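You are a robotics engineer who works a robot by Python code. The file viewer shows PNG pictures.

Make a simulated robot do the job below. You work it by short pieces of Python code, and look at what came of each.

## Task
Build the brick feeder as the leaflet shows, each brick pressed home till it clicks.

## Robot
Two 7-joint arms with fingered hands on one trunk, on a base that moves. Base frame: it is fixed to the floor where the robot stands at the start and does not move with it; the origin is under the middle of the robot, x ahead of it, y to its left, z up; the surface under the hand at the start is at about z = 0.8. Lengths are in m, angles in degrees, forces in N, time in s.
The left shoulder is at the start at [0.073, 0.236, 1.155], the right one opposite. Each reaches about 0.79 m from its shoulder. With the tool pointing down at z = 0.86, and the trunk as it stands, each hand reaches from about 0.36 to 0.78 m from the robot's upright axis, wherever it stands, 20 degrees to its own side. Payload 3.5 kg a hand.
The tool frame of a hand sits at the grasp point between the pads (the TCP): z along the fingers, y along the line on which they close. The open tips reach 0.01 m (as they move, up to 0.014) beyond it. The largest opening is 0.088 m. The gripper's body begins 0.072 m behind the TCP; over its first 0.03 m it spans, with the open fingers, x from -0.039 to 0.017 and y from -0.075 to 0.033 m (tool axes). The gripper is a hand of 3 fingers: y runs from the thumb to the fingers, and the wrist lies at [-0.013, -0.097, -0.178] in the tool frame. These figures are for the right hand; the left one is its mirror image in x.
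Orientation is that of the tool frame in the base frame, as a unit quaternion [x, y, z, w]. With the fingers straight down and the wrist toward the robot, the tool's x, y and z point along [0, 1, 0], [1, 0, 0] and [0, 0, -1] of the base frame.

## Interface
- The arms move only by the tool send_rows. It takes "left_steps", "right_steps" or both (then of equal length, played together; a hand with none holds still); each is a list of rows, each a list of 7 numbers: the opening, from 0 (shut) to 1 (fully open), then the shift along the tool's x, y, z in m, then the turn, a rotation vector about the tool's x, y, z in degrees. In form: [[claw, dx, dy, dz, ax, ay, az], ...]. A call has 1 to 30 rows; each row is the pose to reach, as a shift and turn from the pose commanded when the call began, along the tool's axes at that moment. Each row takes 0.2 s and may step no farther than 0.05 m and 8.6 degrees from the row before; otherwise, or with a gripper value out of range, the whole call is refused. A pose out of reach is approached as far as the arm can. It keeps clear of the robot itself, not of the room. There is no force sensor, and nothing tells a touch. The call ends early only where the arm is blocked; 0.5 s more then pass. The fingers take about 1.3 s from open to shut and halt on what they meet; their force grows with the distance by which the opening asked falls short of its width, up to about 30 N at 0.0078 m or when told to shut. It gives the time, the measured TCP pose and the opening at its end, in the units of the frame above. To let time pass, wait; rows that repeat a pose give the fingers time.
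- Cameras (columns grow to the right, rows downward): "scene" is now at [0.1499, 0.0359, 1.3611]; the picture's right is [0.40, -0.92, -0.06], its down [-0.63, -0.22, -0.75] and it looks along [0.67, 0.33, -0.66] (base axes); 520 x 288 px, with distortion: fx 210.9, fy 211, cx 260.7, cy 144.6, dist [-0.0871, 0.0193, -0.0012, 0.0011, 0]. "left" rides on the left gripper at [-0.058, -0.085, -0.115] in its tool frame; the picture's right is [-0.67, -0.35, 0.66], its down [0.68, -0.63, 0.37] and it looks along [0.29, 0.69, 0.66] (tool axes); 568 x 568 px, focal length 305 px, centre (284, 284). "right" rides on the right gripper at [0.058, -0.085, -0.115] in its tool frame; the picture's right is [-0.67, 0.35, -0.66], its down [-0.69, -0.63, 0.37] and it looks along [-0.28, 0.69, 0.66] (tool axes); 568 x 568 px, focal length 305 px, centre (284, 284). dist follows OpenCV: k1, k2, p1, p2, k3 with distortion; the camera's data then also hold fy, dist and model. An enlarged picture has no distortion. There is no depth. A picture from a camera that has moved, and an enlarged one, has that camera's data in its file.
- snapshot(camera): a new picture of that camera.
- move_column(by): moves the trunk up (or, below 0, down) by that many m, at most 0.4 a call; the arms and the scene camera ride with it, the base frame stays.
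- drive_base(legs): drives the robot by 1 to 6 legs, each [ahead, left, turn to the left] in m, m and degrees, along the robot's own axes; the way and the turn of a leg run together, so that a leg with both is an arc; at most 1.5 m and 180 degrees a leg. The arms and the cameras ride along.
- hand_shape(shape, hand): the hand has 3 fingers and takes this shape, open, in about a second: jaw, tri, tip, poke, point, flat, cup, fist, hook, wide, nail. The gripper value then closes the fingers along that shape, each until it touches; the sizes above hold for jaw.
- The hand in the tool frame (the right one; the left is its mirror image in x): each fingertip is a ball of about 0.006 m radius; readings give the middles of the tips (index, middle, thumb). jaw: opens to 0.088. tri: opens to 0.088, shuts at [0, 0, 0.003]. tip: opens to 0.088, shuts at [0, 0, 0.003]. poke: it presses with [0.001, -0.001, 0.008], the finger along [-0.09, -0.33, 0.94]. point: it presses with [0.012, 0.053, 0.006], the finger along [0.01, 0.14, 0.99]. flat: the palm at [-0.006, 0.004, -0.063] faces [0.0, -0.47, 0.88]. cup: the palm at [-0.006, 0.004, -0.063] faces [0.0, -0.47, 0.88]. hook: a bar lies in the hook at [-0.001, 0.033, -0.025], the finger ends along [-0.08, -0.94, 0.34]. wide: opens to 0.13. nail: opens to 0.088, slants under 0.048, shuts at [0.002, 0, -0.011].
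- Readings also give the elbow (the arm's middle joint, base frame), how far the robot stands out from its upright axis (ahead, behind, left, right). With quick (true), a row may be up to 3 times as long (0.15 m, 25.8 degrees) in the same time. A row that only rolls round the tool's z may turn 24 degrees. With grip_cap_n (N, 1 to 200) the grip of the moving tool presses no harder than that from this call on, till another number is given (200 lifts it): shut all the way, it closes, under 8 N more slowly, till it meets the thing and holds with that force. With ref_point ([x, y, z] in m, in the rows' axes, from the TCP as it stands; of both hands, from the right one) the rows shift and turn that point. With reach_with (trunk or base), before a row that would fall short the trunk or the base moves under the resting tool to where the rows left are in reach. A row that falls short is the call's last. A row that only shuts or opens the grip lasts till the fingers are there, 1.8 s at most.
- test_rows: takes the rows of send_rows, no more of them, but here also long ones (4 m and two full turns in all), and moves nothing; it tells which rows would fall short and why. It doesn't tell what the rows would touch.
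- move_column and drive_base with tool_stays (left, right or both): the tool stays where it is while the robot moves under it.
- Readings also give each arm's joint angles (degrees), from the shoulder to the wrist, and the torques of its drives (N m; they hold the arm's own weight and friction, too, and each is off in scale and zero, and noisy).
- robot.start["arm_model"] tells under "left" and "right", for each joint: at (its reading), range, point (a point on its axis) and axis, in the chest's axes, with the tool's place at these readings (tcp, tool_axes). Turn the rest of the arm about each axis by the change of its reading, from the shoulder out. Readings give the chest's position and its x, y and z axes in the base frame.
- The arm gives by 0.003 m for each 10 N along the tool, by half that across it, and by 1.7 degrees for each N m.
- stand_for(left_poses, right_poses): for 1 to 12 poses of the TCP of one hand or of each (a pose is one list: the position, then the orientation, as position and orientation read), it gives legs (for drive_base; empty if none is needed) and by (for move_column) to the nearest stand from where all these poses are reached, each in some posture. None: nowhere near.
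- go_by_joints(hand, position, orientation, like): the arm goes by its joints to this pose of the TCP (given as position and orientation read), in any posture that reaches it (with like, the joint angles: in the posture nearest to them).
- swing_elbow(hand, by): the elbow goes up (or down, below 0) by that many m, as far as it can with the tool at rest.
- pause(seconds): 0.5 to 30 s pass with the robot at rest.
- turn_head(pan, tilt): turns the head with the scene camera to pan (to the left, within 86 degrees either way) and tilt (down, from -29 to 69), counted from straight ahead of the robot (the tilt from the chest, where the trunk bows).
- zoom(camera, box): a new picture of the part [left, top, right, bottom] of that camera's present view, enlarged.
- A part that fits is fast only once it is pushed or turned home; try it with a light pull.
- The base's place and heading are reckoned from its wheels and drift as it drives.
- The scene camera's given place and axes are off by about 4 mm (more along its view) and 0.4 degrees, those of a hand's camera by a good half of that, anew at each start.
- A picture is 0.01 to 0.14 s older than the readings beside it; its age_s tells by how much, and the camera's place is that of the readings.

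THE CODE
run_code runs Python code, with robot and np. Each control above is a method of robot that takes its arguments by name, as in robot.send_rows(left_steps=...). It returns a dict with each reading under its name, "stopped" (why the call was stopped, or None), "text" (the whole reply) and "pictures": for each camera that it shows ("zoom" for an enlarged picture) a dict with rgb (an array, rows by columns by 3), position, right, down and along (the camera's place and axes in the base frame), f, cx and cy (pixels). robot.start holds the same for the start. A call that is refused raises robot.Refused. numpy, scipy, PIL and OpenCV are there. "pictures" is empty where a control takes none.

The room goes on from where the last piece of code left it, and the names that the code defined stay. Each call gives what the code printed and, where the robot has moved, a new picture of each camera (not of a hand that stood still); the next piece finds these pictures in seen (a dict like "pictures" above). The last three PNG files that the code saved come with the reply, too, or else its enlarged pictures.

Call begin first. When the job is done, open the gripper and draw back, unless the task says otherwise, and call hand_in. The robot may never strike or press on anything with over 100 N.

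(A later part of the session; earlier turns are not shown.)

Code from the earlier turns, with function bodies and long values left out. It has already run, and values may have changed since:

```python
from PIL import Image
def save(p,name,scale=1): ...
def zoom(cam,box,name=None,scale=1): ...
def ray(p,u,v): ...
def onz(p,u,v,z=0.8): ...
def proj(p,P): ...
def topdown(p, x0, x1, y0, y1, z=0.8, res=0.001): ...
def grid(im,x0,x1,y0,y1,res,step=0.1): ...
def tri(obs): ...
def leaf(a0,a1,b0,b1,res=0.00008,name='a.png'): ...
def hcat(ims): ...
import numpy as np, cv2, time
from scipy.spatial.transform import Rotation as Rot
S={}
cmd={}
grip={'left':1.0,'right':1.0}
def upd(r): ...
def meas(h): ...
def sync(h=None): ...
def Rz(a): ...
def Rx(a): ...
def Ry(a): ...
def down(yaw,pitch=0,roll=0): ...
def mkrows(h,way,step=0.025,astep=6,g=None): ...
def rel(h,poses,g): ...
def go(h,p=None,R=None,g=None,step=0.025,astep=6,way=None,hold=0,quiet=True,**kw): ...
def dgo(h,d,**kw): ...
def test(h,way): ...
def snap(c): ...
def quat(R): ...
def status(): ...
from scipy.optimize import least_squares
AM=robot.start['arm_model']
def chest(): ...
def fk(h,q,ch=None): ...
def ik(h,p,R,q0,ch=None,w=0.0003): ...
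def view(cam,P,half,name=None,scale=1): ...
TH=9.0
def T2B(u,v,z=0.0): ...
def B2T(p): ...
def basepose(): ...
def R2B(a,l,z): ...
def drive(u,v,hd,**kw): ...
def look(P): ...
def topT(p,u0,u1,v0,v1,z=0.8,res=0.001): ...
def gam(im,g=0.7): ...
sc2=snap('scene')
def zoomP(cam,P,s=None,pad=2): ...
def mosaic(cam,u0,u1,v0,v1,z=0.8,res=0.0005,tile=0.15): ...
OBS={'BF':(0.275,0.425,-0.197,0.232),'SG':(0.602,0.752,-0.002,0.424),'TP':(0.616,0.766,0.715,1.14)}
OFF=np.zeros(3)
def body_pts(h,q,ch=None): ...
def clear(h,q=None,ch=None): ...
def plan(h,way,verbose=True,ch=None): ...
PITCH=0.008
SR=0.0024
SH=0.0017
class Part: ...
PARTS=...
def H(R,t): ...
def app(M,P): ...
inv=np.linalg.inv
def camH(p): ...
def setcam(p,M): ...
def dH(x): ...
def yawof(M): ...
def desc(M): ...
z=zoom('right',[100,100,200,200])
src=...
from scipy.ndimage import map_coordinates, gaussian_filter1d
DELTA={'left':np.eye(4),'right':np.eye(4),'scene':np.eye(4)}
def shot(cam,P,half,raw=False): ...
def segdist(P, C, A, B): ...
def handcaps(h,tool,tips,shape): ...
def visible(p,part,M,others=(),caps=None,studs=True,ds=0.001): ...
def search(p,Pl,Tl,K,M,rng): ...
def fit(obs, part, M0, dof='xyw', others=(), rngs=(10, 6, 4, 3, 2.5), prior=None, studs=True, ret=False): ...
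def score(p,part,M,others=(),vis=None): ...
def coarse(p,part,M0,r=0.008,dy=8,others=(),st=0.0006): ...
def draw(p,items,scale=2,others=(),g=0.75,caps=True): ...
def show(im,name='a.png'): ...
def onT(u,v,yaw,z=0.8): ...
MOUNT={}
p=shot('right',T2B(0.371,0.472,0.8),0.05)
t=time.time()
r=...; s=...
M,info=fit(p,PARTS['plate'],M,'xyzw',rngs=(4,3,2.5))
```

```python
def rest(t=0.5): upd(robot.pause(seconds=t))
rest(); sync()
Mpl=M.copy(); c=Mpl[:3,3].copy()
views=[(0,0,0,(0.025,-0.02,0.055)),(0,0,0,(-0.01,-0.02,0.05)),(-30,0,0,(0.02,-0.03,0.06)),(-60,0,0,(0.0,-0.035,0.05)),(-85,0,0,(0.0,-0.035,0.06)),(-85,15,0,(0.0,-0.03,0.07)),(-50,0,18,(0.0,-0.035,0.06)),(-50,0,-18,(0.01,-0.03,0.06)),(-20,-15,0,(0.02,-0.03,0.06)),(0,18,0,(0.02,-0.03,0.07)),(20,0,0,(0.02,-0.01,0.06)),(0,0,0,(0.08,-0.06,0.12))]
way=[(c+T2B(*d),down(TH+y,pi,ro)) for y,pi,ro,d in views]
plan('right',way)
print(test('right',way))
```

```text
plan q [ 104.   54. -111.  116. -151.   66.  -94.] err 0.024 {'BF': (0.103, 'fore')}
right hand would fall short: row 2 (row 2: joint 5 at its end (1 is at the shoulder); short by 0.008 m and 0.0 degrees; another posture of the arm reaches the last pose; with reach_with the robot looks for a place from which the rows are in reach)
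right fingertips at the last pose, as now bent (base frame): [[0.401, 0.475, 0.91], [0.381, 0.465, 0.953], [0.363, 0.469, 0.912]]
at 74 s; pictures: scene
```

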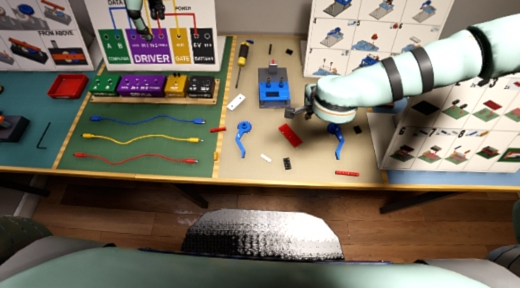

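```python
status()
def sols(h,p,R,ch=None,n=14,seed=0):
    rg=np.array(AM[h]['range'],float); rs=np.random.RandomState(seed); out=[]
    for i in range(n):
        q0=rs.uniform(rg[:,0]*0.8,rg[:,1]*0.8); q0[:4]=[rs.uniform(30,110),rs.uniform(10,70),rs.uniform(-100,0),100]
        q,e=ik(h,p,R,q0,ch)
        if e<0.003: out.append((float(np.min(np.minimum(q-rg[:,0],rg[:,1]-q))),q,fk(h,q,ch)[2][3]))
    return sorted(out,key=lambda o:-o[0])
for d in [(0.45,-0.1),(0.55,-0.1)]:
  for yaw in [-60,0,60]:
    print(d,yaw)
    for m,q,el in sols('right',R2B(d[0],d[1],0.81),down(TH+yaw))[:4]: print('   ',round(m),np.round(q),B2T(el))
```

```text
clock 73.7
left_position [0.2706, 0.7894, 1.1322]
left_elbow [0.0197, 1.0278, 1.2761]
left_joint angles [97.5, 82.4, -62.5, 130.2, 110.7, -100.2, 103.5]
left_grip_width 0.0439
right_position [0.3299, 0.4903, 0.8806]
right_elbow [0.2599, 0.2169, 1.219]
right_joint angles [96.8, 49.8, -107.7, 123.0, -164.1, 79.4, -89.3]
right_grip_width 0.0258
robot x, y, heading [-0.1309, 0.5248, 8.7]
chest position [-0.1233, 0.5264, 1.1695]
stands out [0.495, 0.252, 0.539, 0.432]
trunk travel left (down, up) [-0.245, 0.21]
(0.45, -0.1) -60
    24 [ 104.   20. -123.   96. -128.   88.  -44.] [0.3181 0.33   1.2073]
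    21 [ 106.   19. -126.   96. -125.   84.  -42.] [0.3167 0.3388 1.2142]
    20 [  94.   26. -111.   97. -144.  103.  -55.] [0.319  0.29   1.1663]
    19 [  94.   26. -111.   97. -145.  104.  -55.] [0.3188 0.2884 1.1643]
(0.45, -0.1) 0
    31 [  20.   11.  -28.  113.   29. -106.   68.] [0.094  0.2616 0.8806]
    31 [  21.   13.  -29.  113.   30. -106.   71.] [0.1001 0.2517 0.8841]
    31 [  24.   19.  -34.  113.   34. -106.   78.] [0.1186 0.2255 0.8968]
    30 [ 49.  41. -65. 114.  48. -98. 109.] [0.2155 0.1515 1.0051]
(0.45, -0.1) 60
    39 [ 31.  34. -33. 105.  75. -80.   7.] [0.1517 0.159  0.9428]
    39 [ 31.  34. -33. 105.  75. -80.   7.] [0.1519 0.1587 0.9431]
    38 [ 47.  49. -57. 106.  75. -57.  14.] [0.199  0.1145 1.024 ]
    38 [ 58.  54. -72. 106.  73. -45.  19.] [0.2235 0.1099 1.0698]
(0.55, -0.1) -60
    28 [  54.   11.  -43.   70.  132.  136. -129.] [0.2448 0.3055 0.9787]
    26 [  93.   21. -110.   70. -138.   95.  -71.] [0.318  0.3125 1.151 ]
    26 [ 100.   17. -121.   70. -123.   84.  -65.] [0.3181 0.3367 1.177 ]
    24 [  51.    6.  -36.   70.   46. -136.  148.] [0.2317 0.3201 0.9648]
(0.55, -0.1) 0
    52 [ 60.  38. -68.  92.  51. -80.  96.] [0.2574 0.1826 1.0397]
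    52 [ 62.  39. -71.  92.  52. -79.  98.] [0.262  0.182  1.0489]
    52 [ 67.  40. -77.  92.  53. -76. 101.] [0.2707 0.1823 1.0673]
    44 [ 40.  21. -35.  91.  38. -93.  73.] [0.196  0.2322 0.9414]
(0.55, -0.1) 60
    65 [ 61.  42. -65.  79.  94. -50.  -6.] [0.2541 0.1621 1.0543]
    65 [ 67.  45. -76.  79.  98. -42.  -7.] [0.2659 0.1612 1.0823]
    64 [ 58.  41. -60.  79.  92. -53.  -6.] [0.2494 0.1639 1.0432]
    63 [ 71.  45. -82.  79. 101. -37.  -9.] [0.2727 0.1634 1.0992]
at 74 s; pictures: none, as the robot has not moved
```

```python
go('right',T2B(0.40,0.45,0.95))
drive(-0.16,0.56,0); rest(); sync()
go('right',T2B(0.40,0.44,0.88),down(TH),quiet=False); rest()
p=shot('right',c,0.06); M=coarse(p,PARTS['plate'],Mpl,r=0.012,dy=2,st=0.001); M,info=fit(p,PARTS['plate'],M,'xyzw',rngs=(5,4,3,2.5)); print(desc(M),info)
Mpl=M; c=M[:3,3].copy()
way=[(c+T2B(*d),down(TH+y,pi,ro)) for y,pi,ro,d in views]
plan('right',way)
print(test('right',way)); status()
```

```text
base T [-0.1647  0.5623] -0.3 None
right at [0.327  0.4953 0.8787] err mm [ 0.8 -1.9 -1.3] deg [ 0.16  0.01 -0.08] w 0.0258 elbow [0.1457, 0.232, 1.2005]
T(0.3721 0.4664 0.7937) yawT 37.62 pitch 0.00 roll 0.00 {'n': 785, 'inl': 605, 'rms': 0.7, 'sig': array([0.07, 0.05, 0.22, 0.08])}
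plan q [ 101.   47. -110.   86. -131.   50. -112.] err 0.0 {'BF': (0.108, 'wrist')}
every row is in reach
right fingertips at the last pose, as now bent (base frame): [[0.402, 0.474, 0.908], [0.381, 0.463, 0.951], [0.363, 0.468, 0.91]]
clock 79.3
left_position [0.1567, 0.7937, 1.1324]
left_elbow [-0.0947, 1.0324, 1.2771]
left_joint angles [97.5, 82.5, -62.4, 130.2, 110.6, -100.2, 103.4]
left_grip_width 0.0439
right_position [0.3272, 0.4952, 0.8785]
right_elbow [0.1457, 0.232, 1.2005]
right_joint angles [94.2, 47.5, -103.5, 98.6, -149.0, 62.6, -103.3]
right_grip_width 0.0258
robot x, y, heading [-0.2503, 0.5296, 8.7]
chest position [-0.2401, 0.5295, 1.1689]
stands out [0.602, 0.263, 0.539, 0.426]
trunk travel left (down, up) [-0.245, 0.209]
at 79 s; pictures: scene, right, left, 141_zoom.png
```

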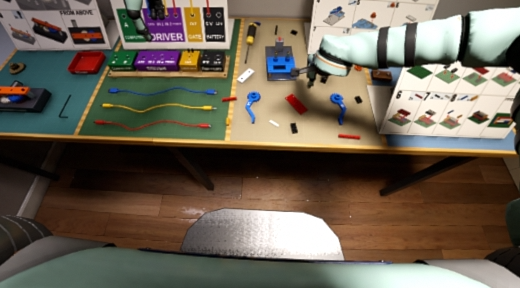

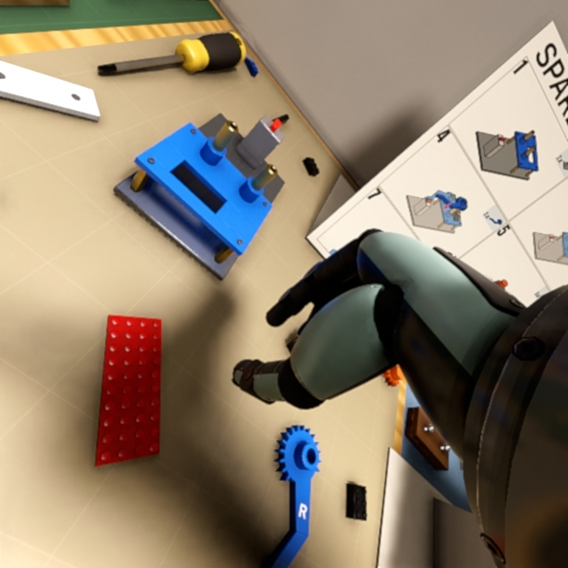

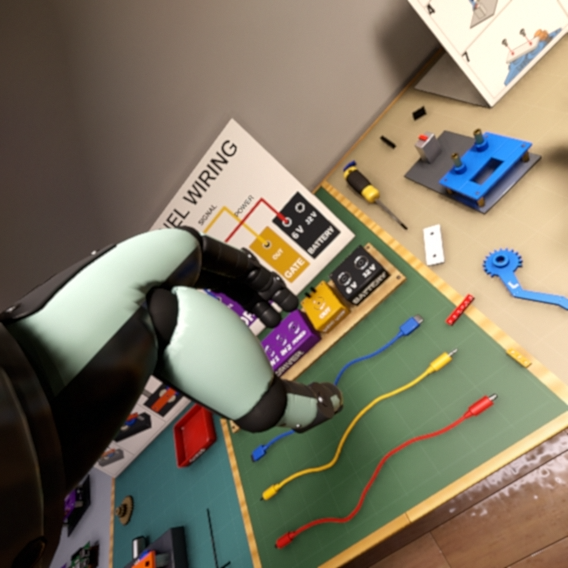

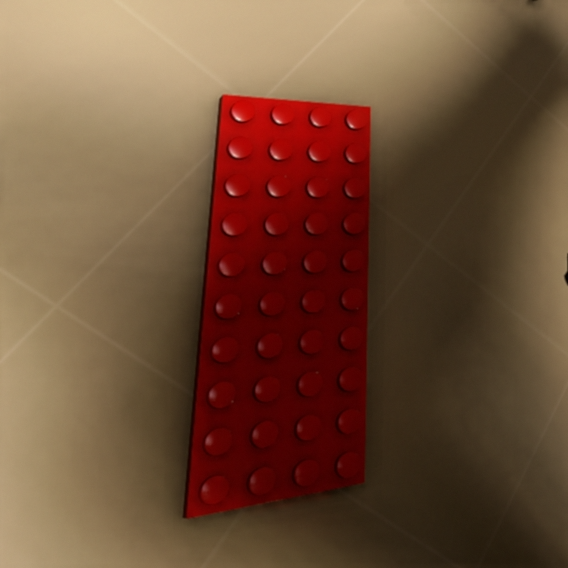

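```python
CAL=[]
for (pp,RR) in way:
    ok=go('right',pp,RR); rest()
    pm,Rm=meas('right')
    p=shot('right',c,0.055); p['pm']=pm; p['Rm']=Rm; p['cmd']=cmd['right']
    M=coarse(p,PARTS['plate'],Mpl,r=0.005,dy=0,st=0.0005); M,info=fit(p,PARTS['plate'],M,'xyzw',rngs=(5,4,3,2.5,2.5)); p['M']=M; CAL.append(p)
    print(np.round((pm-cmd['right'][0])*1000,1),np.round(Rot.from_matrix(Rm@cmd['right'][1].T).as_rotvec(degrees=True),2),np.round((inv(H(Rm,pm))@p['raw'])[:3,3]*1000,1),S['chest position'][2],desc(M)[:36],info['n'],info['inl'],info['rms'])
ims=[cv2.resize(draw(p,[(PARTS['plate'],p['M'])],1),(380,380),interpolation=cv2.INTER_AREA) for p in CAL]
show(np.concatenate([np.concatenate(ims[i*4:i*4+4],1) for i in range(3)],0))
```

```text
[-1.1 -0.2 -0.9] [ 0.16  0.01 -0.08] [  58.5  -83.2 -113.6] 1.1689 T(0.3730 0.4658 0.7934) yawT 37.63 p 785 587 0.67
[-1.6 -0.4 -2. ] [0.24 0.1  0.01] [  58.2  -83.7 -116.5] 1.1689 T(0.3730 0.4661 0.7945) yawT 37.68 p 812 555 0.59
[ 0.5 -1.2 -2. ] [ 0.16 -0.03  0.06] [  58.7  -85.4 -116.4] 1.1697 T(0.3716 0.4651 0.7952) yawT 37.60 p 785 610 0.62
[ 0.  -1.2 -2.5] [-0.15  0.07 -0.1 ] [  59.5  -85.1 -116.6] 1.1697 T(0.3713 0.4644 0.7956) yawT 37.55 p 810 653 0.59
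[-0.4 -0.4 -1.5] [0.17 0.48 0.14] [  59.8  -83.7 -113.4] 1.1697 T(0.3704 0.4640 0.7928) yawT 37.59 p 711 576 0.64
[-0.5 -1.1 -1. ] [0.15 0.13 0.15] [  59.   -84.3 -116.1] 1.1697 T(0.3687 0.4644 0.7933) yawT 37.50 p 665 517 0.49
[ 0.  -1.3 -1.7] [ 0.11  0.1  -0.05] [  59.2  -84.2 -115.2] 1.1693 T(0.3726 0.4653 0.7947) yawT 37.54 p 785 627 0.61
right at [0.3107 0.4893 0.8514] err mm [ 1.5 -1.5 -2.3] deg [0.25 0.33 0.22] w 0.0258 elbow [0.1487, 0.3797, 1.1942]
[-0.1 -0.  -0.9] [0.18 0.18 0.15] [  59.   -84.8 -114.6] 1.1691 T(0.3697 0.4639 0.7944) yawT 37.44 p 819 628 0.6
right at [0.3192 0.4917 0.8508] err mm [ 0.2 -0.7 -2.9] deg [-0.09  0.4   0.17] w 0.0258 elbow [0.1523, 0.3215, 1.2229]
[ 0.2 -0.8 -2.9] [-0.07  0.39  0.01] [  57.9  -82.5 -115.7] 1.1704 T(0.3748 0.4640 0.7953) yawT 37.53 p 785 604 0.62
[ 0.2 -1.3 -1.7] [ 0.09 -0.03 -0.14] [  58.7  -84.  -115.8] 1.1704 T(0.3703 0.4668 0.7941) yawT 37.44 p 785 549 0.59
[-0.9 -1.4 -2. ] [ 0.35 -0.08 -0.18] [  57.6  -83.4 -115.7] 1.1704 T(0.3734 0.4660 0.7947) yawT 37.60 p 819 613 0.59
[-0.7 -0.8 -2.6] [-0.01  0.16  0.24] [  57.9  -83.6 -116.9] 1.1704 T(0.3722 0.4666 0.7949) yawT 37.45 p 253 203 0.42
at 102 s; pictures: scene, right, a.png
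```

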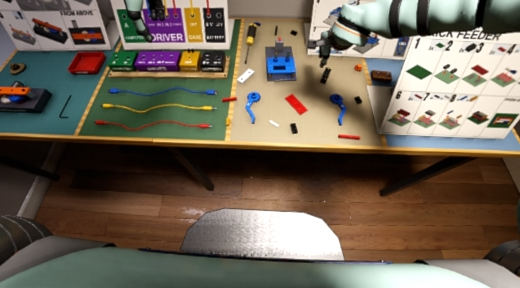

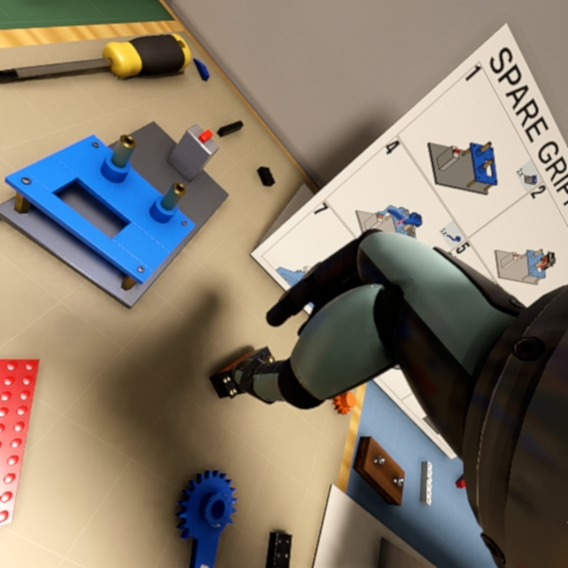

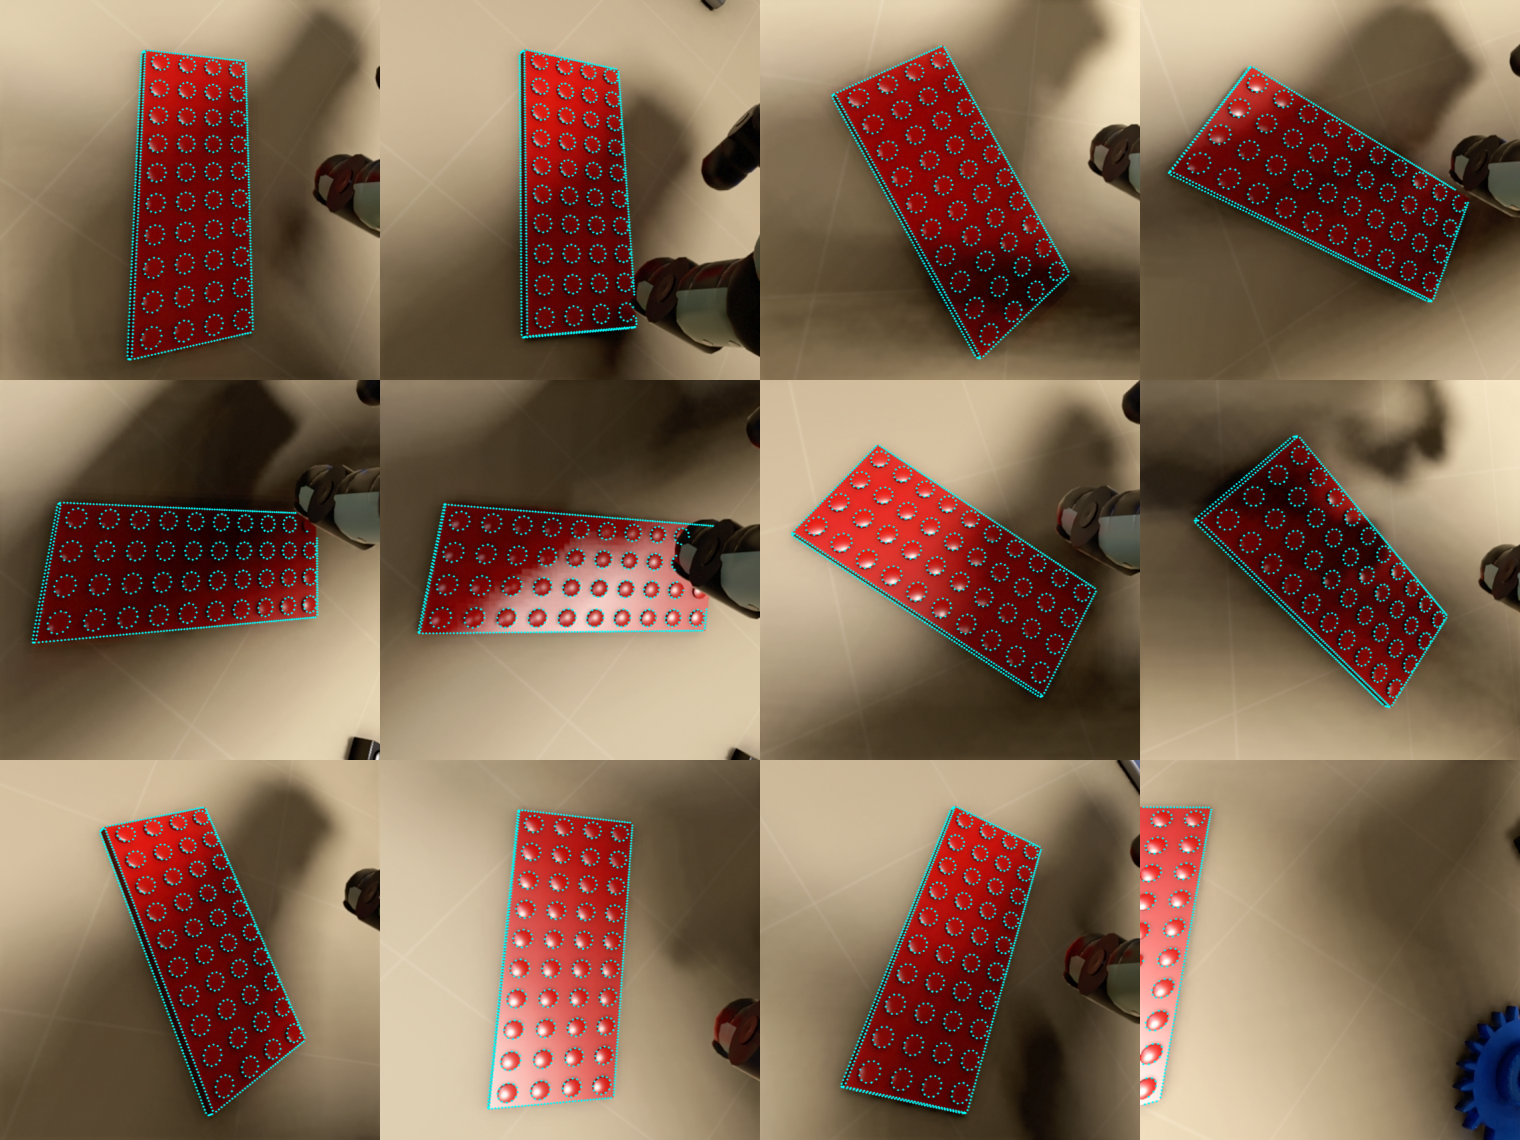

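```python
for p in CAL:
    M6,info=fit(p,PARTS['plate'],p['M'],'xyzrpw',rngs=(2.5,2.5),prior=dict(r=0.005,p=0.005)); p['C']=inv(camH(p))@M6
def calib(toolf,X0,CAL=CAL[:11]):
    def res(x):
        X=X0@dH(x[:6]); Mp=H(Rot.from_rotvec(x[9:12]).as_matrix()@Mpl[:3,:3],Mpl[:3,3]+x[6:9]); o=[]
        for p in CAL:
            Mi=toolf(p)@X@p['C']; o+=list((Mi[:3,3]-Mp[:3,3])*1000)+list(Rot.from_matrix(Mi[:3,:3]@Mp[:3,:3].T).as_rotvec(degrees=True)*3)
        o+=list(x[9:11]*57.3*20)
        return np.array(o)
    s=least_squares(res,np.zeros(12),x_scale=1e-3); r=s.fun[:-2].reshape(-1,6); X=X0@dH(s.x[:6])
    print('rms mm',np.sqrt((r[:,:3]**2).mean(0)),'deg',np.sqrt((r[:,3:]**2).mean(0))/3,'X t',X[:3,3]*1000,'rot',np.degrees(s.x[3:6]),'plate',B2T(Mpl[:3,3]+s.x[6:9]))
    return X,r
Mn=np.mean([inv(H(p['Rm'],p['pm']))@p['raw'] for p in CAL],0); U,_,Vt=np.linalg.svd(Mn[:3,:3]); Mn[:3,:3]=U@Vt; print(Mn)
Xa,r=calib(lambda p:p['raw']@inv(Mn),Mn)
Xb,r=calib(lambda p:H(p['Rm'],p['pm']),Mn)
eo=np.mean([p['pm']-p['cmd'][0] for p in CAL],0); eR=Rot.from_matrix([p['Rm']@p['cmd'][1].T for p in CAL]).mean().as_matrix(); print(eo)
Xc,r=calib(lambda p:H(eR@p['cmd'][1],p['cmd'][0]+eo),Mn); print(np.round(r,2))
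```

```text
[[-0.6699 -0.6853 -0.2857  0.0587]
 [ 0.3484 -0.6299  0.6942 -0.084 ]
 [-0.6557  0.3655  0.6607 -0.1155]
 [ 0.      0.      0.      1.    ]]
rms mm [0.5855 0.6208 0.7548] deg [0.0354 0.0284 0.0731] X t [  59.3993  -86.7292 -121.5419] rot [-0.0164  0.0529  0.0109] plate [0.3702 0.4666 0.8004]
rms mm [0.4603 0.3742 0.6564] deg [0.0827 0.0723 0.0735] X t [  59.0594  -87.5325 -120.7368] rot [0.0033 0.0626 0.0096] plate [0.3691 0.4667 0.7997]
[-0.0004 -0.0008 -0.0018]
rms mm [0.508  0.4926 0.6806] deg [0.1446 0.1062 0.1445] X t [  59.0801  -88.0219 -121.5409] rot [ 0.1696  0.0608 -0.1492] plate [0.3691 0.4667 0.8006]
[[ 0.15 -1.08  0.12  0.09  0.24  0.45]
 [ 1.09  0.01 -0.66 -0.22  0.07  0.44]
 [ 0.19  0.1   0.21 -0.23 -0.03 -0.26]
 [-0.01  0.56  0.86  0.79  0.26  0.16]
 [ 0.11  0.35  0.3  -0.56 -0.63 -0.38]
 [ 0.02 -0.5  -1.84 -0.17 -0.07 -0.46]
 [-0.41  0.17  0.3  -0.42 -0.16 -0.01]
 [ 0.21 -0.4  -0.16 -0.76 -0.17 -0.87]
 [-0.47  0.32  0.24  0.11 -0.54  0.01]
 [-1.05  0.69  0.34 -0.07  0.11  0.35]
 [ 0.16 -0.22  0.3  -0.46  0.47  0.58]]
at 102 s; pictures: none, as the robot has not moved
```

```python
MOUNT['right']=Mn.copy()
XR=Xa.copy(); XR[:3,3]=[0.0592,-0.0873,-0.1212]
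DELTA['right']=inv(Mn)@XR; print(DELTA['right'])
ims=[]
for g in [0.6,0.3,0.1]:
    go('right',g=g,hold=1); tl=[]
    rest()
    p=shot('right',meas('right')[0],0.04)
    im=cv2.resize(gam(p['rgb'],0.6),None,fx=1,fy=1)
    for A,B,r in handcaps('right',p['tool'],p['tips'],p['shape']):
        for t in np.linspace(0,1,2):
            Q=A+(B-A)*t; u,v=proj(p,Q)[0]; cv2.circle(im,(int(u),int(v)),int(r*p['f']/((Q-p['position'])@p['along'])),(255,255,0),1)
    for tp in p['tips']:
        Q=app(p['tool'],tp); u,v=proj(p,Q)[0]; cv2.circle(im,(int(u),int(v)),int(0.006*p['f']/((Q-p['position'])@p['along'])),(255,0,0),1)
    ims.append(im); print(S['right_grip_width'],p['tips'].tolist())
show(hcat(ims))
```

```text
[[ 1.     -0.0002  0.0009  0.0022]
 [ 0.0002  1.      0.0003 -0.0004]
 [-0.0009 -0.0003  1.     -0.0062]
 [ 0.      0.      0.      1.    ]]
0.0519 [[-0.0006, 0.0321, 0.0043], [-0.0076, -0.0034, -0.04], [-0.0006, -0.033, 0.0018]]
0.0253 [[0.0002, 0.0193, 0.0036], [-0.0077, -0.0034, -0.0385], [-0.0009, -0.0207, 0.0037]]
0.0093 [[0.0009, 0.0114, 0.003], [-0.0068, -0.0031, -0.0392], [0.0002, -0.0111, 0.0019]]
at 108 s; pictures: scene, right, a.png
```

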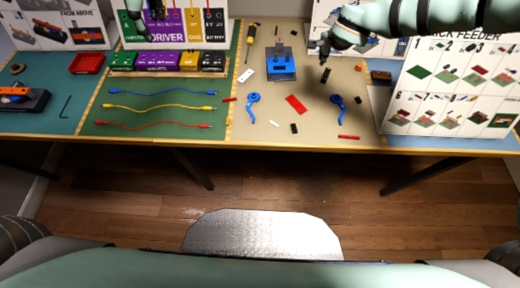

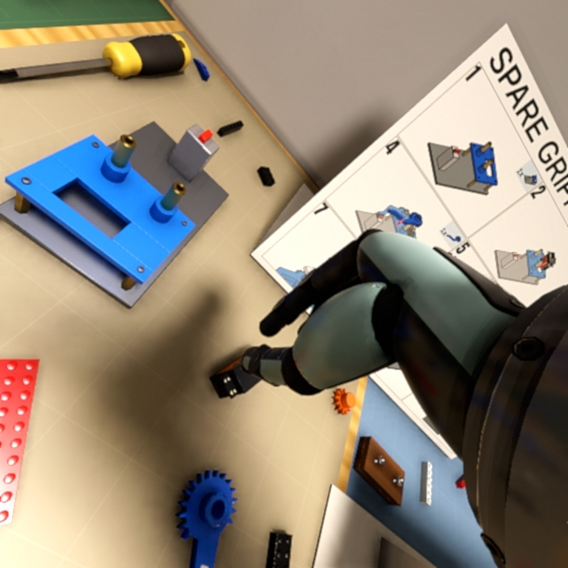

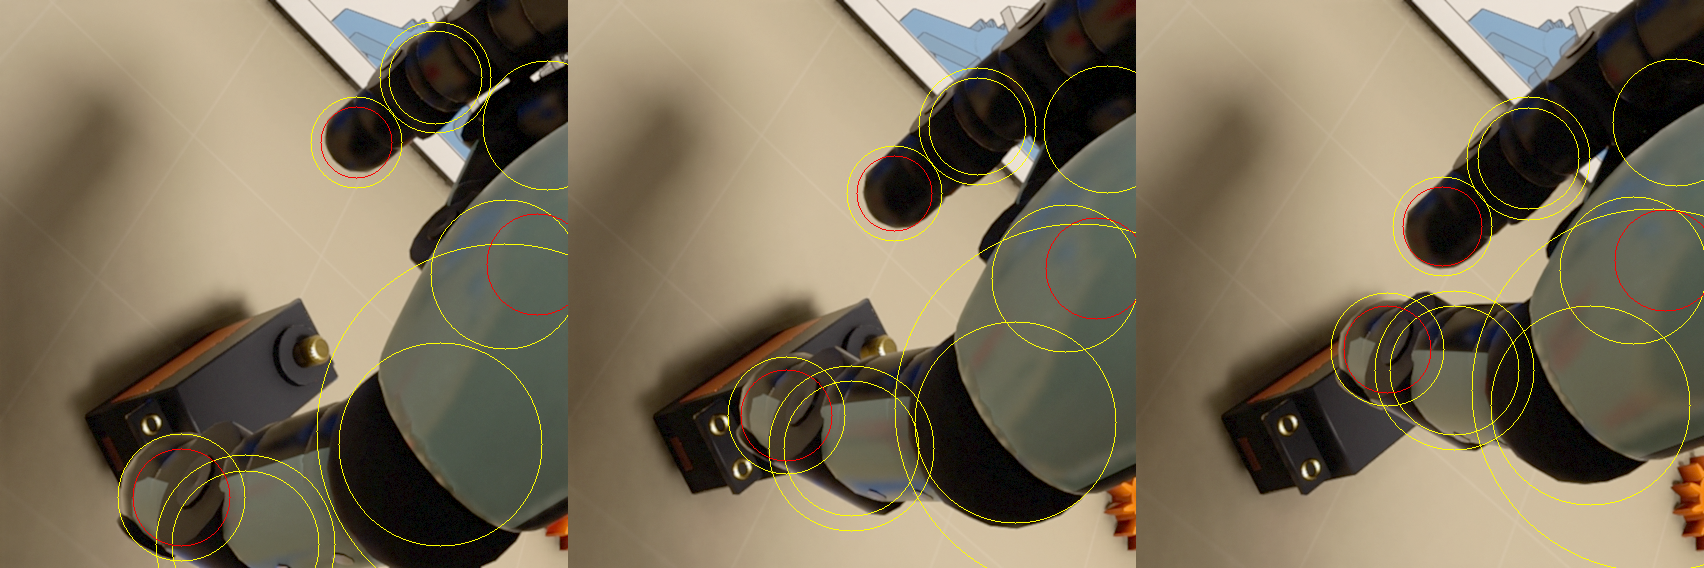

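```python
src=r'''
def chest_at(u,v,hd,z=None):
    x,y,h=basepose(); cp,cR=chest(); loc=Rz(-h)@(cp-np.array([x,y,0])); lR=Rz(-h)@cR
    if z is not None: loc=loc.copy(); loc[2]=z
    return T2B(u,v)+OFF_B()+Rz(hd+TH)@loc, Rz(hd+TH)@lR
def OFF_B(): return Rz(TH)@OFF
def margin(h,q):
    rg=np.array(AM[h]['range'],float); return float(np.min(np.minimum(q-rg[:,0],rg[:,1]-q)))
def obs(h,P,half,wait=0.5):
    rest(wait); p=shot(h,P,half); pm,Rm=meas(h)
    T=p['tool'].copy(); T[:3,3]=(T[:3,3]+pm)/2; p['tool']=T; p['w']=S[h+'_grip_width']; p['cmd']=cmd[h]
    return setcam(p,T@MOUNT[h]@DELTA[h])
def rest(t=0.5): upd(robot.pause(seconds=t))
'''
open('lib7.py','w').write(src); exec(src)
q0=np.array(S['right_joint angles'])
print('black A')
for (u,v,hd) in [(-0.15,0.6,0),(-0.1,0.6,-20),(-0.05,0.65,-30),(0.0,0.7,-40),(-0.02,0.75,-40)]:
    ch=chest_at(u,v,hd); q,e=ik('right',T2B(0.397,0.266,0.811),down(TH-73),q0,ch); print((u,v,hd),np.round(q),round(e,3),round(margin('right',q)),clear('right',q,ch))
print('build')
for (u,v,hd) in [(0.17,-0.55,55),(0.17,-0.5,45),(0.15,-0.47,35),(0.2,-0.52,35),(0.2,-0.52,20),(0.25,-0.55,45)]:
    ch=chest_at(u,v,hd)
    for yaw in(-9,81):
        for qs in (q0,[60,38,-68,92,51,-80,96]):
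            q,e=ik('right',T2B(0.692,-0.109,0.82),down(TH+yaw),qs,ch); print((u,v,hd),yaw,np.round(q),round(e,3),round(margin('right',q)),clear('right',q,ch))
```

```text
black A
(-0.15, 0.6, 0) [  95.   47. -125.   83. -129.   77.  -62.] 0.0 22 {'BF': (0.034, 'flange')}
(-0.1, 0.6, -20) [  97.   24. -121.   71. -128.   79.  -71.] 0.0 26 {'BF': (0.034, 'flange')}
(-0.05, 0.65, -30) [  96.   23. -117.   73. -134.   78.  -75.] 0.0 30 {'BF': (0.034, 'flange')}
(0.0, 0.7, -40) [  97.   20. -117.   72. -135.   73.  -79.] 0.0 29 {'BF': (0.034, 'flange')}
(-0.02, 0.75, -40) [  94.   19. -118.   58. -128.   66.  -88.] 0.0 29 {'BF': (0.034, 'flange')}
build
(0.17, -0.55, 55) -9 [  87.   10. -115.   24. -119.   82.  -98.] 0.0 22 {'BF': (0.092, 'fore'), 'SG': (0.047, 'cam'), 'wall': (0.08, 'palm')}
(0.17, -0.55, 55) -9 [ 77.  10. -60.  23.  59. -95. 128.] 0.0 21 {'BF': (0.096, 'fore'), 'SG': (0.047, 'cam'), 'wall': (0.08, 'palm')}
(0.17, -0.55, 55) 81 [  85.   40. -105.   58.  -90.   25. -172.] 0.009 0 {'SG': (0.061, 'palm'), 'wall': (0.067, 'wrist')}
(0.17, -0.55, 55) 81 [ 63.  35. -55.  57.  77. -52.  19.] 0.0 55 {'SG': (0.061, 'palm'), 'wall': (0.066, 'wrist')}
(0.17, -0.5, 45) -9 [  89.    6. -111.   29. -126.   83.  -97.] 0.0 27 {'BF': (0.094, 'fore'), 'SG': (0.047, 'cam'), 'wall': (0.08, 'palm')}
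(0.17, -0.5, 45) -9 [ 77.   5. -61.  29.  57. -97. 128.] 0.0 27 {'BF': (0.098, 'fore'), 'SG': (0.047, 'cam'), 'wall': (0.08, 'palm')}
(0.17, -0.5, 45) 81 [  88.   32. -107.   59.  -90.   23. -172.] 0.029 0 {'SG': (0.062, 'palm'), 'wall': (0.071, 'wrist')}
(0.17, -0.5, 45) 81 [ 66.  29. -58.  57.  79. -52.  15.] 0.0 52 {'SG': (0.061, 'palm'), 'wall': (0.066, 'wrist')}
(0.15, -0.47, 35) -9 [  86.   -7.  -96.   11. -138.   75. -107.] 0.074 9 {'BF': (0.067, 'fore'), 'SG': (0.059, 'cam'), 'wall': (0.083, 'palm')}
(0.15, -0.47, 35) -9 [ 84.  -8. -72.  11.  62. -78. 115.] 0.074 9 {'BF': (0.067, 'fore'), 'SG': (0.059, 'cam'), 'wall': (0.083, 'palm')}
(0.15, -0.47, 35) 81 [  90.   22. -109.   52.  -90.   21. -172.] 0.131 0 {'SG': (0.064, 'palm'), 'wall': (0.092, 'wrist')}
(0.15, -0.47, 35) 81 [ 71.  14. -52.  38.  84. -53.  -4.] 0.0 36 {'SG': (0.061, 'palm'), 'wall': (0.066, 'wrist')}
(0.2, -0.52, 35) -9 [  87.  -13.  -93.   11. -141.   73. -100.] 0.2 9 {'BF': (0.09, 'fore'), 'SG': (0.079, 'cam'), 'wall': (0.085, 'palm')}
(0.2, -0.52, 35) -9 [ 86. -13. -84.  11.  70. -74. 120.] 0.2 9 {'BF': (0.09, 'fore'), 'SG': (0.079, 'cam'), 'wall': (0.085, 'palm')}
(0.2, -0.52, 35) 81 [  90.   11. -108.   43.  -90.   24. -172.] 0.113 0 {'SG': (0.065, 'palm'), 'wall': (0.087, 'wrist')}
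(0.2, -0.52, 35) 81 [ 76.   4. -56.  27.  83. -49.  -3.] 0.0 25 {'SG': (0.061, 'palm'), 'wall': (0.066, 'wrist')}
(0.2, -0.52, 20) -9 [  87.  -23.  -90.   12. -147.   54.  -92.] 0.512 0 {'BF': (0.099, 'wrist'), 'SG': (0.126, 'thumb'), 'wall': (0.096, 'palm')}
(0.2, -0.52, 20) -9 [ 87. -23. -91.  12.  62. -54. 116.] 0.513 0 {'BF': (0.099, 'wrist'), 'SG': (0.126, 'thumb'), 'wall': (0.096, 'palm')}
(0.2, -0.52, 20) 81 [  89.  -12. -110.   23.  -91.   17. -172.] 0.364 0 {'SG': (0.083, 'palm'), 'wall': (0.124, 'palm')}
(0.2, -0.52, 20) 81 [ 84. -16. -81.  11. 105. -26. -19.] 0.323 7 {'SG': (0.085, 'palm'), 'wall': (0.11, 'wrist')}
(0.25, -0.55, 45) -9 [  87.  -10.  -96.   11. -140.   85. -101.] 0.074 9 {'BF': (0.099, 'fore'), 'SG': (0.058, 'cam'), 'wall': (0.081, 'palm')}
(0.25, -0.55, 45) -9 [ 84. -11. -67.  11.  60. -88. 128.] 0.074 9 {'BF': (0.099, 'fore'), 'SG': (0.058, 'cam'), 'wall': (0.081, 'palm')}
(0.25, -0.55, 45) 81 [  88.   22. -103.   56. -104.   30. -160.] 0.0 12 {'SG': (0.061, 'palm'), 'wall': (0.066, 'wrist')}
(0.25, -0.55, 45) 81 [ 70.  20. -63.  56.  70. -53.  29.] 0.0 43 {'SG': (0.061, 'palm'), 'wall': (0.066, 'wrist')}
at 108 s; pictures: none, as the robot has not moved
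```

```python
qB=[70,35,-70,80,60,-75,90]
print('leg feet',B2T(onz(sc2,930/2.5,582/2.5,0)),B2T(onz(sc2,520/2.5,560/2.5,0)),B2T(onz(sc2,158/2.5,540/2.5,0)))
print('base front',B2T(onz(sc2,640/2.5,553/2.5,0.25)),B2T(onz(sc2,465/2.5,620/2.5,0.25)),B2T(onz(sc2,848/2.5,640/2.5,0.25)))
for (u,v,hd) in [(-0.1,0.6,-20),(-0.05,0.62,-35),(0.0,0.7,-45)]:
    ch=chest_at(u,v,hd); q,e=ik('right',T2B(0.397,0.266,0.811),down(TH-73),qB,ch); print((u,v,hd),np.round(q),round(e,3),round(margin('right',q)),clear('right',q,ch))
print('build')
for (u,v,hd) in [(0.27,-0.52,60),(0.25,-0.5,55),(0.3,-0.52,70),(0.22,-0.5,60)]:
    ch=chest_at(u,v,hd)
    for yaw in(-9,81):
        q,e=ik('right',T2B(0.692,-0.109,0.82),down(TH+yaw),qB,ch); print((u,v,hd),yaw,np.round(q),round(e,3),round(margin('right',q)),clear('right',q,ch),B2T(fk('right',q,ch)[2][3]))
```

```text
leg feet [ 0.2702 -0.2173  0.    ] [0.2918 0.9215 0.    ] [0.2669 2.0321 0.    ]
base front [0.2769 0.5807 0.25  ] [0.1096 0.9623 0.25  ] [0.1038 0.1171 0.25  ]
(-0.1, 0.6, -20) [  67.   26.  -68.   71.   70. -115.  149.] 0.0 23 {'BF': (0.034, 'flange')}
(-0.05, 0.62, -35) [  70.   14.  -70.   66.   64. -110.  140.] 0.0 32 {'BF': (0.034, 'flange')}
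(0.0, 0.7, -45) [ 71.  15. -70.  64.  59. -99. 126.] 0.0 38 {'BF': (0.034, 'flange')}
build
(0.27, -0.52, 60) -9 [  62.   23.  -56.   70.   75. -135.  167.] 0.0 5 {'BF': (0.111, 'wrist'), 'SG': (0.047, 'cam'), 'wall': (0.08, 'palm')} [ 0.6763 -0.3805  1.0234]
(0.27, -0.52, 60) 81 [ 63.  51. -73.  91.  59. -53.  61.] 0.0 53 {'SG': (0.061, 'palm'), 'wall': (-0.004, 'upper')} [ 0.7743 -0.4671  1.0841]
(0.25, -0.5, 55) -9 [  63.   20.  -55.   67.   70. -131.  160.] 0.0 12 {'BF': (0.111, 'wrist'), 'SG': (0.047, 'cam'), 'wall': (0.08, 'palm')} [ 0.6549 -0.3861  1.0224]
(0.25, -0.5, 55) 81 [ 65.  48. -73.  87.  63. -51.  54.] 0.0 57 {'SG': (0.061, 'palm'), 'wall': (0.02, 'upper')} [ 0.7499 -0.4747  1.0814]
(0.3, -0.52, 70) -9 [ 109.   26. -141.   85.  115.  -70.  172.] 0.0 0 {'BF': (0.111, 'wrist'), 'SG': (0.047, 'cam'), 'wall': (0.08, 'palm')} [ 0.6519 -0.2568  1.2358]
(0.3, -0.52, 70) 81 [ 57.  63. -71. 105.  52. -57.  77.] 0.0 39 {'SG': (0.061, 'palm'), 'wall': (-0.052, 'upper')} [ 0.8221 -0.4412  1.0971]
(0.22, -0.5, 60) -9 [  68.   34.  -71.   73.   82. -120.  163.] 0.0 9 {'BF': (0.111, 'wrist'), 'SG': (0.047, 'cam'), 'wall': (0.08, 'palm')} [ 0.6712 -0.3742  1.0678]
(0.22, -0.5, 60) 81 [ 61.  56. -70.  89.  64. -47.  50.] 0.0 55 {'SG': (0.061, 'palm'), 'wall': (0.034, 'upper')} [ 0.7364 -0.4748  1.0894]
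at 108 s; pictures: none, as the robot has not moved
```

```python
sync('left')
w=[(R2B(0.38,0.3,1.13),down(TH-30,25))]
print(test('left',w)); plan('left',w)
go('left',way=w); rest()
s=snap('left'); save(s,'a.png',1.5); print(s['position'],Rz(-TH)@(s['position']-R2B(0,0,0)))
sL=s
```

```text
every row is in reach
left fingertips at the last pose, as now bent (base frame): [[0.099, 0.87, 1.116], [0.105, 0.883, 1.115], [0.054, 0.893, 1.14]]
plan q [  90.   95.  -59.  118.  144. -107.   52.] err 0.0 {}
[0.0317 0.8405 1.271 ] [0.3272 0.263  1.271 ]
at 110 s; pictures: scene, left, a.png
```

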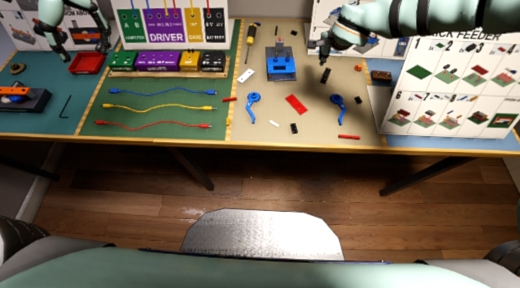

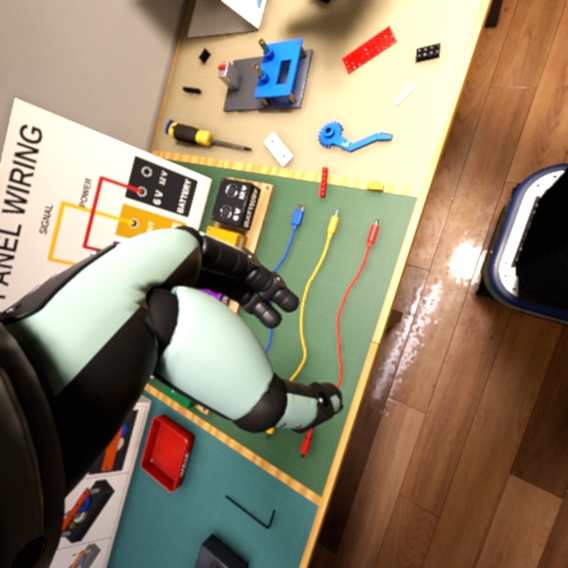

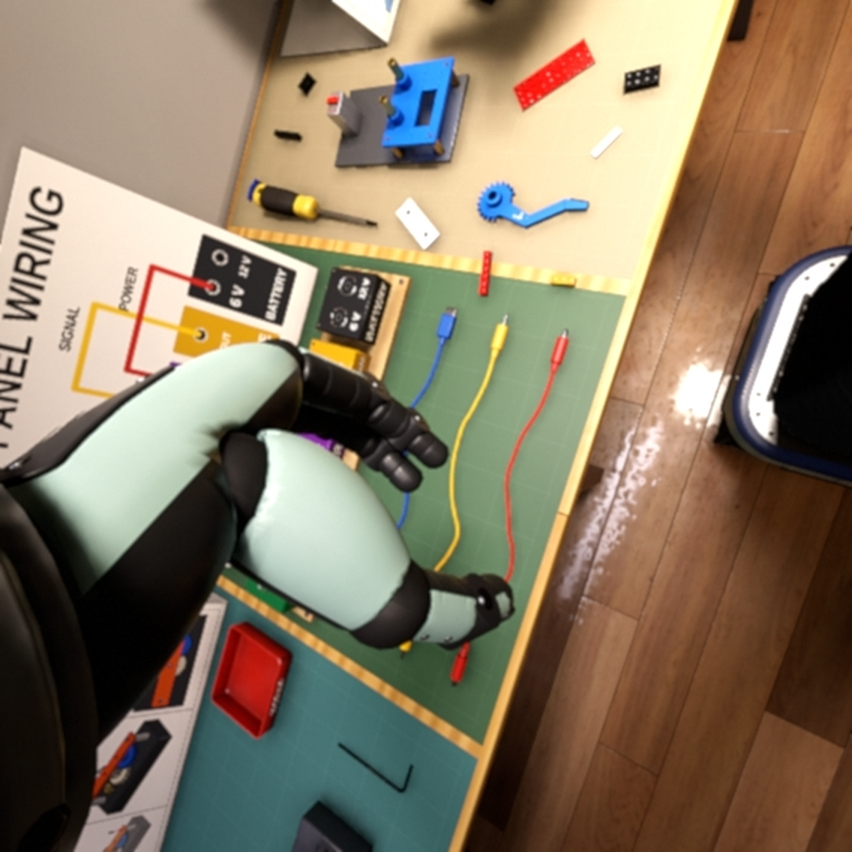

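```python
x,y,h=basepose()
for z in(0.0,0.15,0.25):
    print(z,[np.round(Rz(-h)@(onz(sL,u/1.5,v/1.5,z)-[x,y,0]),3)[:2].tolist() for u,v in [(850,248),(800,260),(770,285),(726,390),(727,430),(750,457),(850,482),(714,442)]])
for z in(0.5,0.7,0.9):
    print(z,[np.round(Rz(-h)@(onz(sL,u/1.5,v/1.5,z)-[x,y,0]),3)[:2].tolist() for u,v in [(850,255),(790,335),(777,400),(780,435),(850,458)]])
s=snap('scene')
def rr(p,u,v,b): 
    o,d=ray(p,u,v); return Rz(-b[2])@(o-[b[0],b[1],0]),Rz(-b[2])@d
print(rr(s,260,210,basepose()), rr(sc2,256,553/2.5,[-0.1309,0.5248,8.7]))
```

```text
0.0 [[0.098, -0.295], [0.177, -0.257], [0.215, -0.194], [0.228, 0.061], [0.199, 0.151], [0.139, 0.197], [-0.042, 0.192], [0.215, 0.186]]
0.15 [[0.125, -0.229], [0.194, -0.196], [0.228, -0.139], [0.239, 0.085], [0.214, 0.165], [0.161, 0.205], [0.002, 0.2], [0.228, 0.195]]
0.25 [[0.143, -0.185], [0.206, -0.155], [0.237, -0.103], [0.247, 0.101], [0.224, 0.174], [0.176, 0.211], [0.03, 0.206], [0.237, 0.202]]
0.5 [[0.185, -0.066], [0.217, 0.05], [0.206, 0.139], [0.189, 0.184], [0.111, 0.191]]
0.7 [[0.222, 0.02], [0.245, 0.106], [0.237, 0.172], [0.224, 0.205], [0.167, 0.21]]
0.9 [[0.258, 0.106], [0.273, 0.161], [0.268, 0.204], [0.26, 0.226], [0.223, 0.229]]
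(array([0.1234, 0.0023, 1.3545]), array([ 0.1432,  0.0146, -0.9896])) (array([0.0667, 0.0037, 1.5162]), array([ 0.1989,  0.0308, -0.9795]))
at 110 s; pictures: none, as the robot has not moved
```

```python
go('left',R2B(0.33,0.30,1.22),down(TH-20))
go('right',T2B(0.33,0.47,1.12),down(TH-20)); rest(); status()
q,e=ik('right',cmd['right'][0],cmd['right'][1],[80,45,-75,110,50,-90,120]); print(q,e,clear('right',q))
qa=np.array(S['right_joint angles'])
for t in np.linspace(0,1,7):
    qq=qa+(q-qa)*t; print(B2T(fk('right',qq)[0]),clear('right',qq))
```

```text
clock 114.3
left_position [0.0305, 0.8764, 1.2203]
left_elbow [-0.2937, 1.0468, 1.2915]
left_joint angles [95.9, 120.0, -48.8, 131.0, 144.6, -88.1, 49.5]
left_grip_width 0.0439
right_position [0.2547, 0.516, 1.12]
right_elbow [0.0688, 0.2575, 1.397]
right_joint angles [137.2, 50.6, -111.4, 110.0, -114.8, 82.7, -100.5]
right_grip_width 0.0093
robot x, y, heading [-0.2503, 0.5296, 8.7]
chest position [-0.2413, 0.5314, 1.1691]
stands out [0.53, 0.263, 0.592, 0.378]
trunk travel left (down, up) [-0.245, 0.209]
[ 113.1309   52.5733  -81.2503  109.448   112.8534 -112.1592  136.5387] 1.6339902498283297e-05 {}
[0.3278 0.4701 1.1213] {}
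[0.2736 0.6004 1.1283] {}
[0.2785 0.6764 1.2117] {}
[0.3444 0.6648 1.2679] {}
[0.3992 0.5999 1.2429] {}
[0.3909 0.5284 1.1733] {}
[0.33 0.47 1.12] {}
at 114 s; pictures: scene, right, left
```

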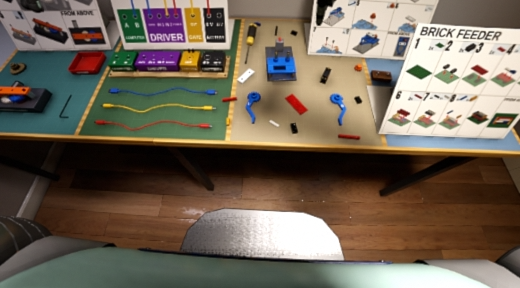

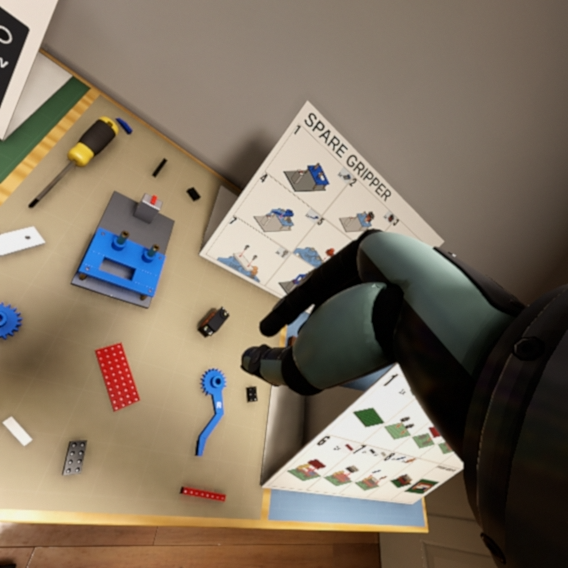

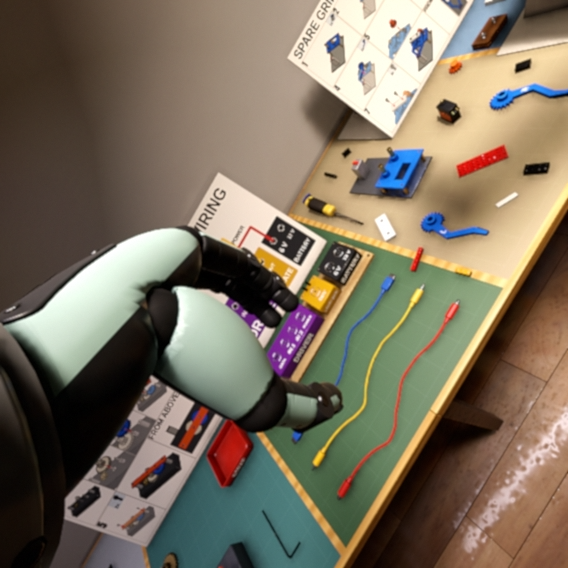

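```python
r=upd(robot.go_by_joints(hand='right',position=[float(x) for x in cmd['right'][0]],orientation=quat(cmd['right'][1]),like=[float(x) for x in q])); print(r['stopped']); rest(); status()
upd(robot.hand_shape(shape='jaw',hand='right')); grip['right']=1.0; rest(); sync()
go('right',R2B(0.46,-0.12,1.16),down(TH-15),g=0.38); rest(); status()
```

```text
None
clock 118.7
left_position [0.0302, 0.8768, 1.2199]
left_elbow [-0.2906, 1.0427, 1.2863]
left_joint angles [96.2, 119.9, -48.2, 130.6, 145.3, -89.1, 49.9]
left_grip_width 0.0439
right_position [0.2527, 0.5163, 1.1203]
right_elbow [0.1159, 0.2356, 1.3184]
right_joint angles [116.7, 53.1, -84.3, 110.1, 113.6, -109.6, 136.1]
right_grip_width 0.0094
robot x, y, heading [-0.2503, 0.5296, 8.7]
chest position [-0.2392, 0.5305, 1.1667]
stands out [0.529, 0.263, 0.592, 0.404]
trunk travel left (down, up) [-0.245, 0.209]
clock 122.0
left_position [0.0299, 0.8769, 1.2198]
left_elbow [-0.2906, 1.0427, 1.2863]
left_joint angles [96.2, 119.9, -48.2, 130.6, 145.3, -89.1, 49.9]
left_grip_width 0.0439
right_position [0.2216, 0.4818, 1.1607]
right_elbow [0.0883, 0.1959, 1.3388]
right_joint angles [120.7, 62.7, -81.1, 118.1, 120.1, -110.6, 131.2]
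right_grip_width 0.0326
robot x, y, heading [-0.2503, 0.5296, 8.7]
chest position [-0.2403, 0.5307, 1.1669]
stands out [0.507, 0.263, 0.592, 0.444]
trunk travel left (down, up) [-0.245, 0.209]
at 122 s; pictures: scene, right
```

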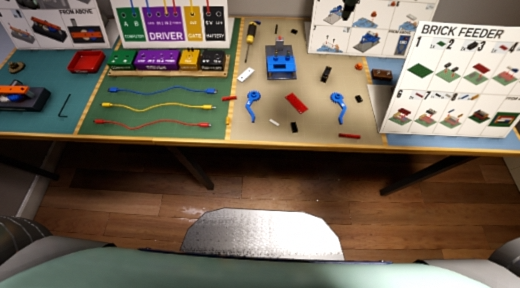

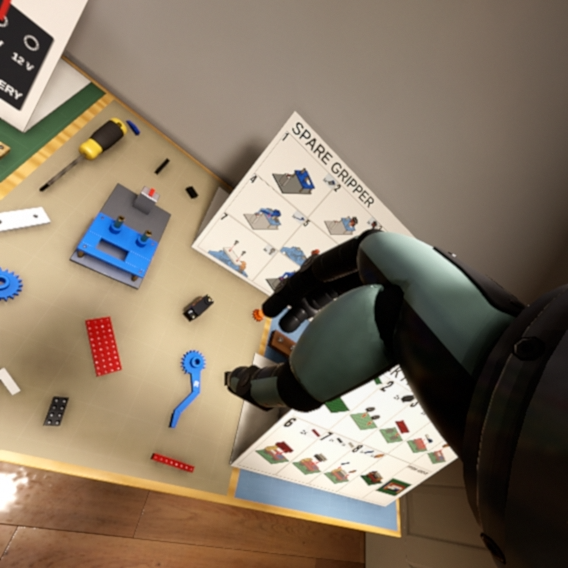

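```python
drive(-0.06,0.66,-40); rest(); sync(); status()
w=[(T2B(0.38,0.37,1.12),down(TH-73)),(T2B(0.385,0.35,0.89),None),(T2B(0.39,0.30,0.855),None)]
plan('right',w); print(test('right',w))
```

```text
base T [-0.058  0.658] -40.6 None
clock 125.6
left_position [0.2767, 0.7263, 1.2202]
left_elbow [0.1365, 1.0625, 1.292]
left_joint angles [95.9, 120.1, -49.0, 131.1, 144.4, -87.9, 49.3]
left_grip_width 0.0439
right_position [0.166, 0.3008, 1.1606]
right_elbow [-0.1201, 0.1628, 1.3359]
right_joint angles [118.3, 62.4, -79.3, 118.3, 119.4, -111.7, 132.0]
right_grip_width 0.0334
robot x, y, heading [-0.1602, 0.6408, -31.6]
chest position [-0.1534, 0.6363, 1.1698]
stands out [0.507, 0.25, 0.592, 0.445]
trunk travel left (down, up) [-0.247, 0.208]
plan q [  95.   10. -101.   61.   89.  -90.  140.] err 0.0 {'BF': (0.033, 'palm')}
every row is in reach
right fingertips at the last pose, as now bent (base frame): [[0.358, 0.344, 0.852], [0.348, 0.335, 0.852], [0.322, 0.375, 0.852]]
at 126 s; pictures: scene, right, left
```

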